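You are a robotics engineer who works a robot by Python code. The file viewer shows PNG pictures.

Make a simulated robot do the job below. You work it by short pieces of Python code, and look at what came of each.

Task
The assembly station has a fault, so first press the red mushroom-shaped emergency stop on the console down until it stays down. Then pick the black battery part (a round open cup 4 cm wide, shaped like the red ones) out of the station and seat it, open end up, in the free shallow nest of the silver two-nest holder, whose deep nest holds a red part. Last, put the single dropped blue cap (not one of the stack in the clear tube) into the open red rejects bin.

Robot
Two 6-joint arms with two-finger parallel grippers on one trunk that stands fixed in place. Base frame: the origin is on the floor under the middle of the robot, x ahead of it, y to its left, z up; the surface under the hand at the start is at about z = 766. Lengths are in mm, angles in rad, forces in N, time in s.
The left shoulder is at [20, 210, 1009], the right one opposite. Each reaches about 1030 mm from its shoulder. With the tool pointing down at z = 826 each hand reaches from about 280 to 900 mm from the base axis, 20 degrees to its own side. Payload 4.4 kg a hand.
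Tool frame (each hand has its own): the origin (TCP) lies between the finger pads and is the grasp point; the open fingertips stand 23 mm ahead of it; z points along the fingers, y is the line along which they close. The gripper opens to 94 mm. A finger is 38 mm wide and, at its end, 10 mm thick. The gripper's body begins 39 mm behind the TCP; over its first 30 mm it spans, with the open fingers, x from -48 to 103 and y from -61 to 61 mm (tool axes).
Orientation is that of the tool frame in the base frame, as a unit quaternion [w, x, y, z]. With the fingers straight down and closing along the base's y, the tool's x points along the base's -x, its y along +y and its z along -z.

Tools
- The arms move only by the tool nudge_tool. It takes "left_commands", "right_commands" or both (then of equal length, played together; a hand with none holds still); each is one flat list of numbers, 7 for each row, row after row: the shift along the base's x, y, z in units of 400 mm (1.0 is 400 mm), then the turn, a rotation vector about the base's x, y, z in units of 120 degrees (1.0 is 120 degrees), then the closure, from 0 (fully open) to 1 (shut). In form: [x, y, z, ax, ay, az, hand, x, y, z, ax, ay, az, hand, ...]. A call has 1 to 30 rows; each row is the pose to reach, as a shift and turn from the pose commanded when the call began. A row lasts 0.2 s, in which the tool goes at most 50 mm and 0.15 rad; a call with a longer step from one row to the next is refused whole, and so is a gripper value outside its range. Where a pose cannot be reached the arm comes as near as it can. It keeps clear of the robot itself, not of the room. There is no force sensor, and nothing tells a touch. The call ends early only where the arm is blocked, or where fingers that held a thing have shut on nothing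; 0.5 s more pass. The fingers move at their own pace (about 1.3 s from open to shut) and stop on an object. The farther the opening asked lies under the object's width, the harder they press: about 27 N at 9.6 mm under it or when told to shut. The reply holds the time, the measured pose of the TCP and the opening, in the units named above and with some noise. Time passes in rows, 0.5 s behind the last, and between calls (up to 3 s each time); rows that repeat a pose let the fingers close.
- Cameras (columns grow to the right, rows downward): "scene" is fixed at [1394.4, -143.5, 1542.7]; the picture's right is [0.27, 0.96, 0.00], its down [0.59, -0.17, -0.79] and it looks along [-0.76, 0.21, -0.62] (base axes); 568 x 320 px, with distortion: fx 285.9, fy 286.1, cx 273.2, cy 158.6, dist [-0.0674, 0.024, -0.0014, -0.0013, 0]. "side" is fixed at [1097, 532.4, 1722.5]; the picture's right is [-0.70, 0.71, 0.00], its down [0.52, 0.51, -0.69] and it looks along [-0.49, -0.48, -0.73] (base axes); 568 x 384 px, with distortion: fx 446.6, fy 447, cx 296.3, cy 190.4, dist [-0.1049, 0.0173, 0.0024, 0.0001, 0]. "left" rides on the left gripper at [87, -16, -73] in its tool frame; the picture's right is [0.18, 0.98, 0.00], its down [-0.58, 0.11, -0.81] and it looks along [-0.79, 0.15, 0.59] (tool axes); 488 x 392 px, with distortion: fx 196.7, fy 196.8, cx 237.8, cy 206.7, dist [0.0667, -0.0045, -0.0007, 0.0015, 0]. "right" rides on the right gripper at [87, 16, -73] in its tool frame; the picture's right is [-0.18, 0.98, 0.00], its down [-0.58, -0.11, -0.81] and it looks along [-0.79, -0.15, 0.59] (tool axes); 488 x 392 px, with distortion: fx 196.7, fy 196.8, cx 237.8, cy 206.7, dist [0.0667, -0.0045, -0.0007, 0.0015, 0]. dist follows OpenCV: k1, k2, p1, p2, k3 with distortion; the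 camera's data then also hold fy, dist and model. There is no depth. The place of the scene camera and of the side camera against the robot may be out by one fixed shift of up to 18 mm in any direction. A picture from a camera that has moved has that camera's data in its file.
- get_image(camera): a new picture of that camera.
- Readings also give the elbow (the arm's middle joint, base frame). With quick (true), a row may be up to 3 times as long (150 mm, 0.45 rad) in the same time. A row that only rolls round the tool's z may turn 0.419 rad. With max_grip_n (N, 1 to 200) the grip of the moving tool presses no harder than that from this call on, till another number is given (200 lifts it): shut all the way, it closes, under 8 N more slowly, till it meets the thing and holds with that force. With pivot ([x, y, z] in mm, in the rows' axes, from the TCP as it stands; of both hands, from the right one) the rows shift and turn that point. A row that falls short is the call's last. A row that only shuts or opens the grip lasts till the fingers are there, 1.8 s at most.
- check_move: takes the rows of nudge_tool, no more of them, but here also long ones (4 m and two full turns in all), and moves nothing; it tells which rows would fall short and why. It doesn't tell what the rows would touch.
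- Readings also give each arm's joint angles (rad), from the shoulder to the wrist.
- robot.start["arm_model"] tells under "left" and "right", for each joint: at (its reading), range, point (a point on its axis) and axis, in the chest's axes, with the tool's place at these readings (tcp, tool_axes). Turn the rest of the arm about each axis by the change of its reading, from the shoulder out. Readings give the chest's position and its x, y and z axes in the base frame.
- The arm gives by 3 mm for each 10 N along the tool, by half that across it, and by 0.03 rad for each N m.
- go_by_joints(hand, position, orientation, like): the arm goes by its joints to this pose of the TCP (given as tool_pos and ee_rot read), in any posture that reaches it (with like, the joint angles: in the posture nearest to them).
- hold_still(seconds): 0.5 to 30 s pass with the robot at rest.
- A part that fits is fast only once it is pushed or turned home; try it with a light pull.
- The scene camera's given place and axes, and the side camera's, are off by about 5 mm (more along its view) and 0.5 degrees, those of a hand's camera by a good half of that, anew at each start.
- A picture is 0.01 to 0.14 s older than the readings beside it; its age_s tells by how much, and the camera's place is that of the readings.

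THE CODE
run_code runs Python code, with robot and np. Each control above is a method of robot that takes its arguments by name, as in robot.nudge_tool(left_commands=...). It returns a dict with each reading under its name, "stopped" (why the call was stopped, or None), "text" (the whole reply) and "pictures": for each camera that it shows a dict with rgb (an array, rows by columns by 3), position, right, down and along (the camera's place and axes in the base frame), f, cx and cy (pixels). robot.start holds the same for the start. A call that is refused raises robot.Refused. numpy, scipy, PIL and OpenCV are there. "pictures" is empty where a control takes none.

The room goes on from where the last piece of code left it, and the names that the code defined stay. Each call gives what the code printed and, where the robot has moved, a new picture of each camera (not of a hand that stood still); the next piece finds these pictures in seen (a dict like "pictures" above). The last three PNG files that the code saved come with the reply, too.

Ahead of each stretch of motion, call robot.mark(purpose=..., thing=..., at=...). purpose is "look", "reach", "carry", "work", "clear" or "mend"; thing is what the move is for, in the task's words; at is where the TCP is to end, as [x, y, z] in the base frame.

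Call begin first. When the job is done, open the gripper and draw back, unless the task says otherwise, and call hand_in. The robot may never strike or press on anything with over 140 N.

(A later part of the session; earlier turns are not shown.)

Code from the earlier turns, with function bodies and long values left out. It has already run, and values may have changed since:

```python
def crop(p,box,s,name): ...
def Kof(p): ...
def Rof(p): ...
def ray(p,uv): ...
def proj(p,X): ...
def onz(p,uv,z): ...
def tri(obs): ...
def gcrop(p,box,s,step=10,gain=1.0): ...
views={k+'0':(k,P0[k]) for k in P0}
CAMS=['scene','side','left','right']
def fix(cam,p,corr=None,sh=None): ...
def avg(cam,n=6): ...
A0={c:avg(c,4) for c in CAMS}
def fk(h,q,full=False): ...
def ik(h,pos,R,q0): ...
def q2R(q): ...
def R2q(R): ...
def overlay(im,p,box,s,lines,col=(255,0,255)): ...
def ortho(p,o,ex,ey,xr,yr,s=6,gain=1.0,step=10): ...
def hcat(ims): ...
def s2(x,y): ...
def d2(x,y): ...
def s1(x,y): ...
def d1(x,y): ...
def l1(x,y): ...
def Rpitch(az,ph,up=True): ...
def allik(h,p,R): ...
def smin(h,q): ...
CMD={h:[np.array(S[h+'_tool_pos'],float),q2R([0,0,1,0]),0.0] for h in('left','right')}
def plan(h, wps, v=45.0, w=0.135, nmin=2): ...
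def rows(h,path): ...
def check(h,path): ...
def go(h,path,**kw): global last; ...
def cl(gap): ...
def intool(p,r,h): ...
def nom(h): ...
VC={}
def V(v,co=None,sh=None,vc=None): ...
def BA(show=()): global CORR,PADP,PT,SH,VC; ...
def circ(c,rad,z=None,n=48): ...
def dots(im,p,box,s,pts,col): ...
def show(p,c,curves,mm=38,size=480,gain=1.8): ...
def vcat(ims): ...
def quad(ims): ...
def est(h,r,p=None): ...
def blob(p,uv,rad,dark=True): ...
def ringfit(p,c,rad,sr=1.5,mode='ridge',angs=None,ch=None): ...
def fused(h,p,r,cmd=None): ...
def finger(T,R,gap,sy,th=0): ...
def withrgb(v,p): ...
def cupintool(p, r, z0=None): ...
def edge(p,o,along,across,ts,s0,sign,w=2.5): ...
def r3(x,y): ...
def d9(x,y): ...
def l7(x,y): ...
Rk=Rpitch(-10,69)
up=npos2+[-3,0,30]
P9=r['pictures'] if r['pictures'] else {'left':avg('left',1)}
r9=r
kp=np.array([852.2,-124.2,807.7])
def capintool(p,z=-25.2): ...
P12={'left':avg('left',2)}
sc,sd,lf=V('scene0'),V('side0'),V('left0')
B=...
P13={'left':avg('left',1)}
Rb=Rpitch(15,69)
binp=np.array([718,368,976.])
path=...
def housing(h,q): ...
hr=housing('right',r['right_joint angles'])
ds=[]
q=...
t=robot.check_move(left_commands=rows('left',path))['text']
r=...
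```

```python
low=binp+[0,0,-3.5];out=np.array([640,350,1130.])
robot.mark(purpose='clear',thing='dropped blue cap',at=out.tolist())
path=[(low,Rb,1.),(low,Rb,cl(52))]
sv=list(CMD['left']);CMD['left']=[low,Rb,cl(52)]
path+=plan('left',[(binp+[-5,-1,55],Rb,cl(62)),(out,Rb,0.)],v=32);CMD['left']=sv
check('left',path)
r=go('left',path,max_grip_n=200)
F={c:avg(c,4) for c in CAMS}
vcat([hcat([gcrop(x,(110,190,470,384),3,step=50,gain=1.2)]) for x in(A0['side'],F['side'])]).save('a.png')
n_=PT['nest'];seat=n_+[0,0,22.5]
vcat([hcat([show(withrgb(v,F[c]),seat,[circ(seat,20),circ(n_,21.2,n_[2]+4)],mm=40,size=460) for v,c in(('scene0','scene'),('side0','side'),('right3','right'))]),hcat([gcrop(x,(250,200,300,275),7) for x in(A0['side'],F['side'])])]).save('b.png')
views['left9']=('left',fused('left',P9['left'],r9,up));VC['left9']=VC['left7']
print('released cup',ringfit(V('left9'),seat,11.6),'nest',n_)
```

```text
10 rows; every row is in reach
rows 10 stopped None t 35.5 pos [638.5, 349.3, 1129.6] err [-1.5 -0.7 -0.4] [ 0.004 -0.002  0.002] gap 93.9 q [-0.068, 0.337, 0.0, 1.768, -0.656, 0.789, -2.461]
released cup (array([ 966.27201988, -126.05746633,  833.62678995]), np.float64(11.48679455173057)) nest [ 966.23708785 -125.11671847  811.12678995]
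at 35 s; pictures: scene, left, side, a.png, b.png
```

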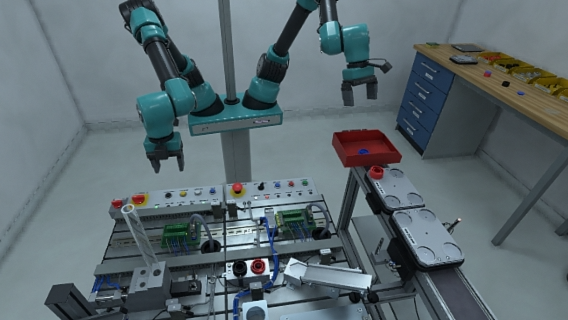

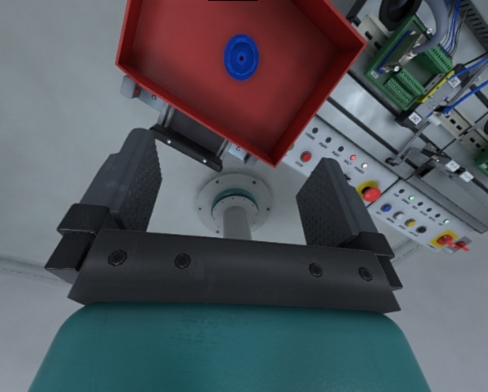

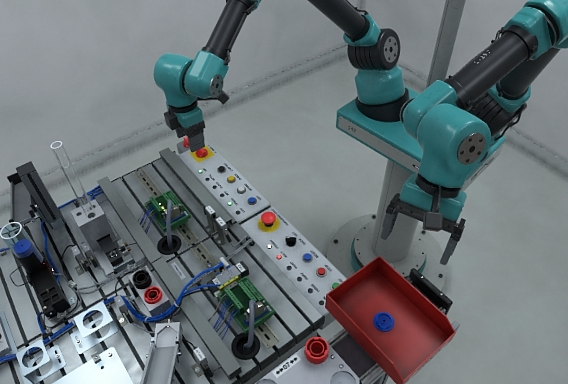

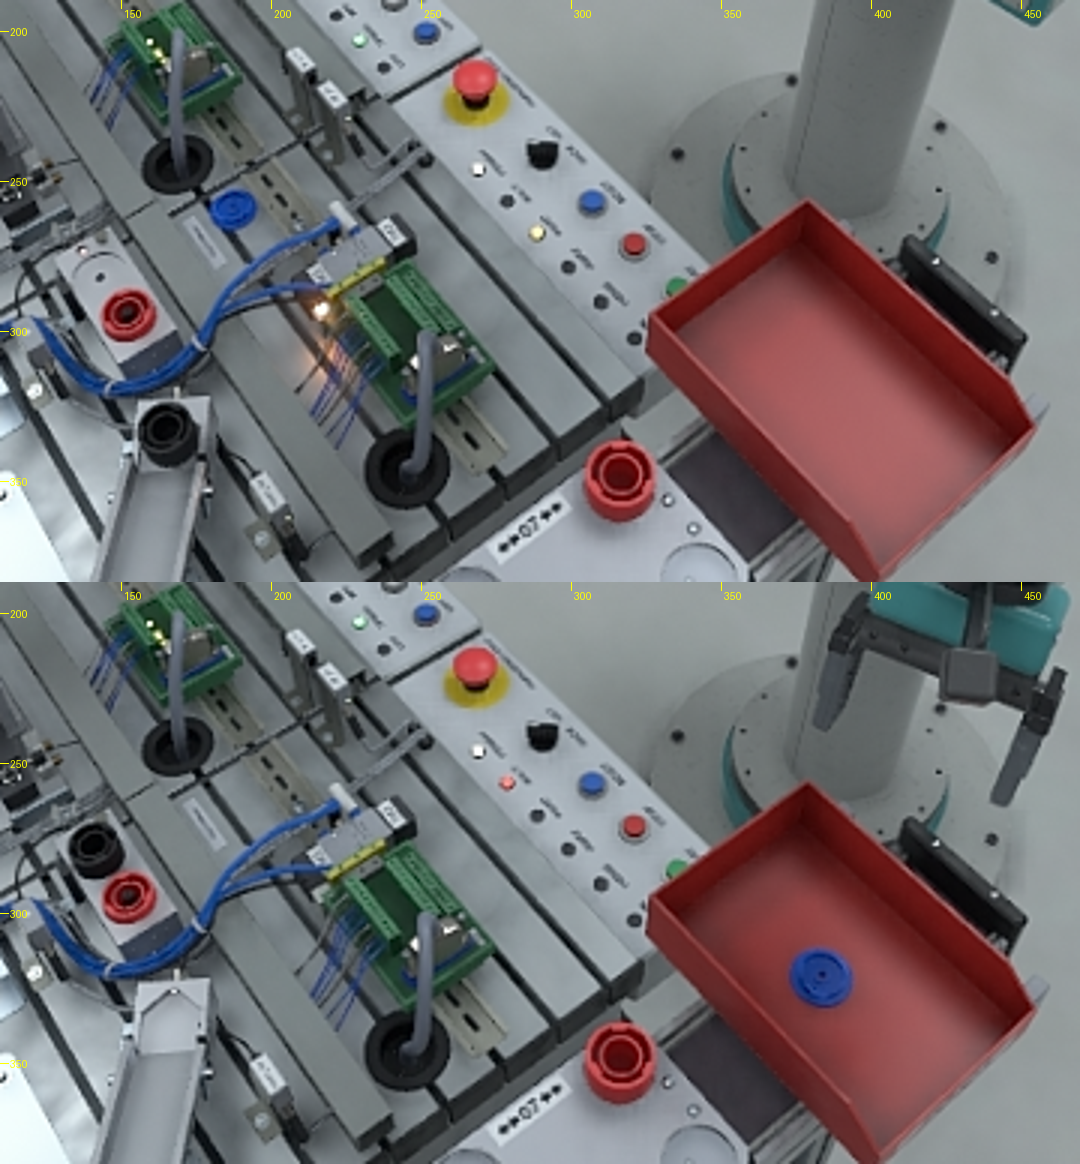

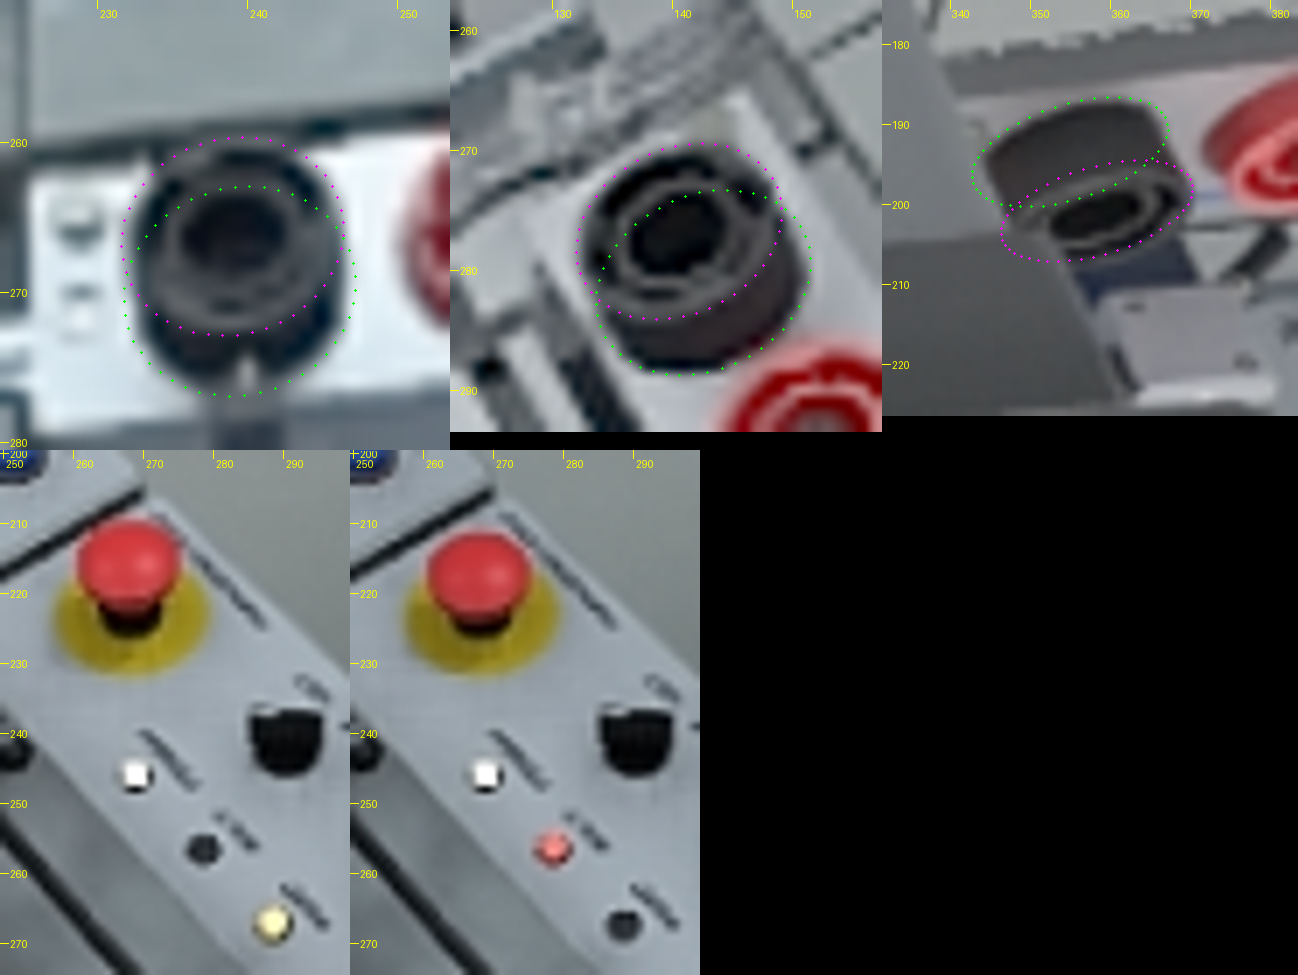

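Request:
hand_in()

```text
Handed in.
```

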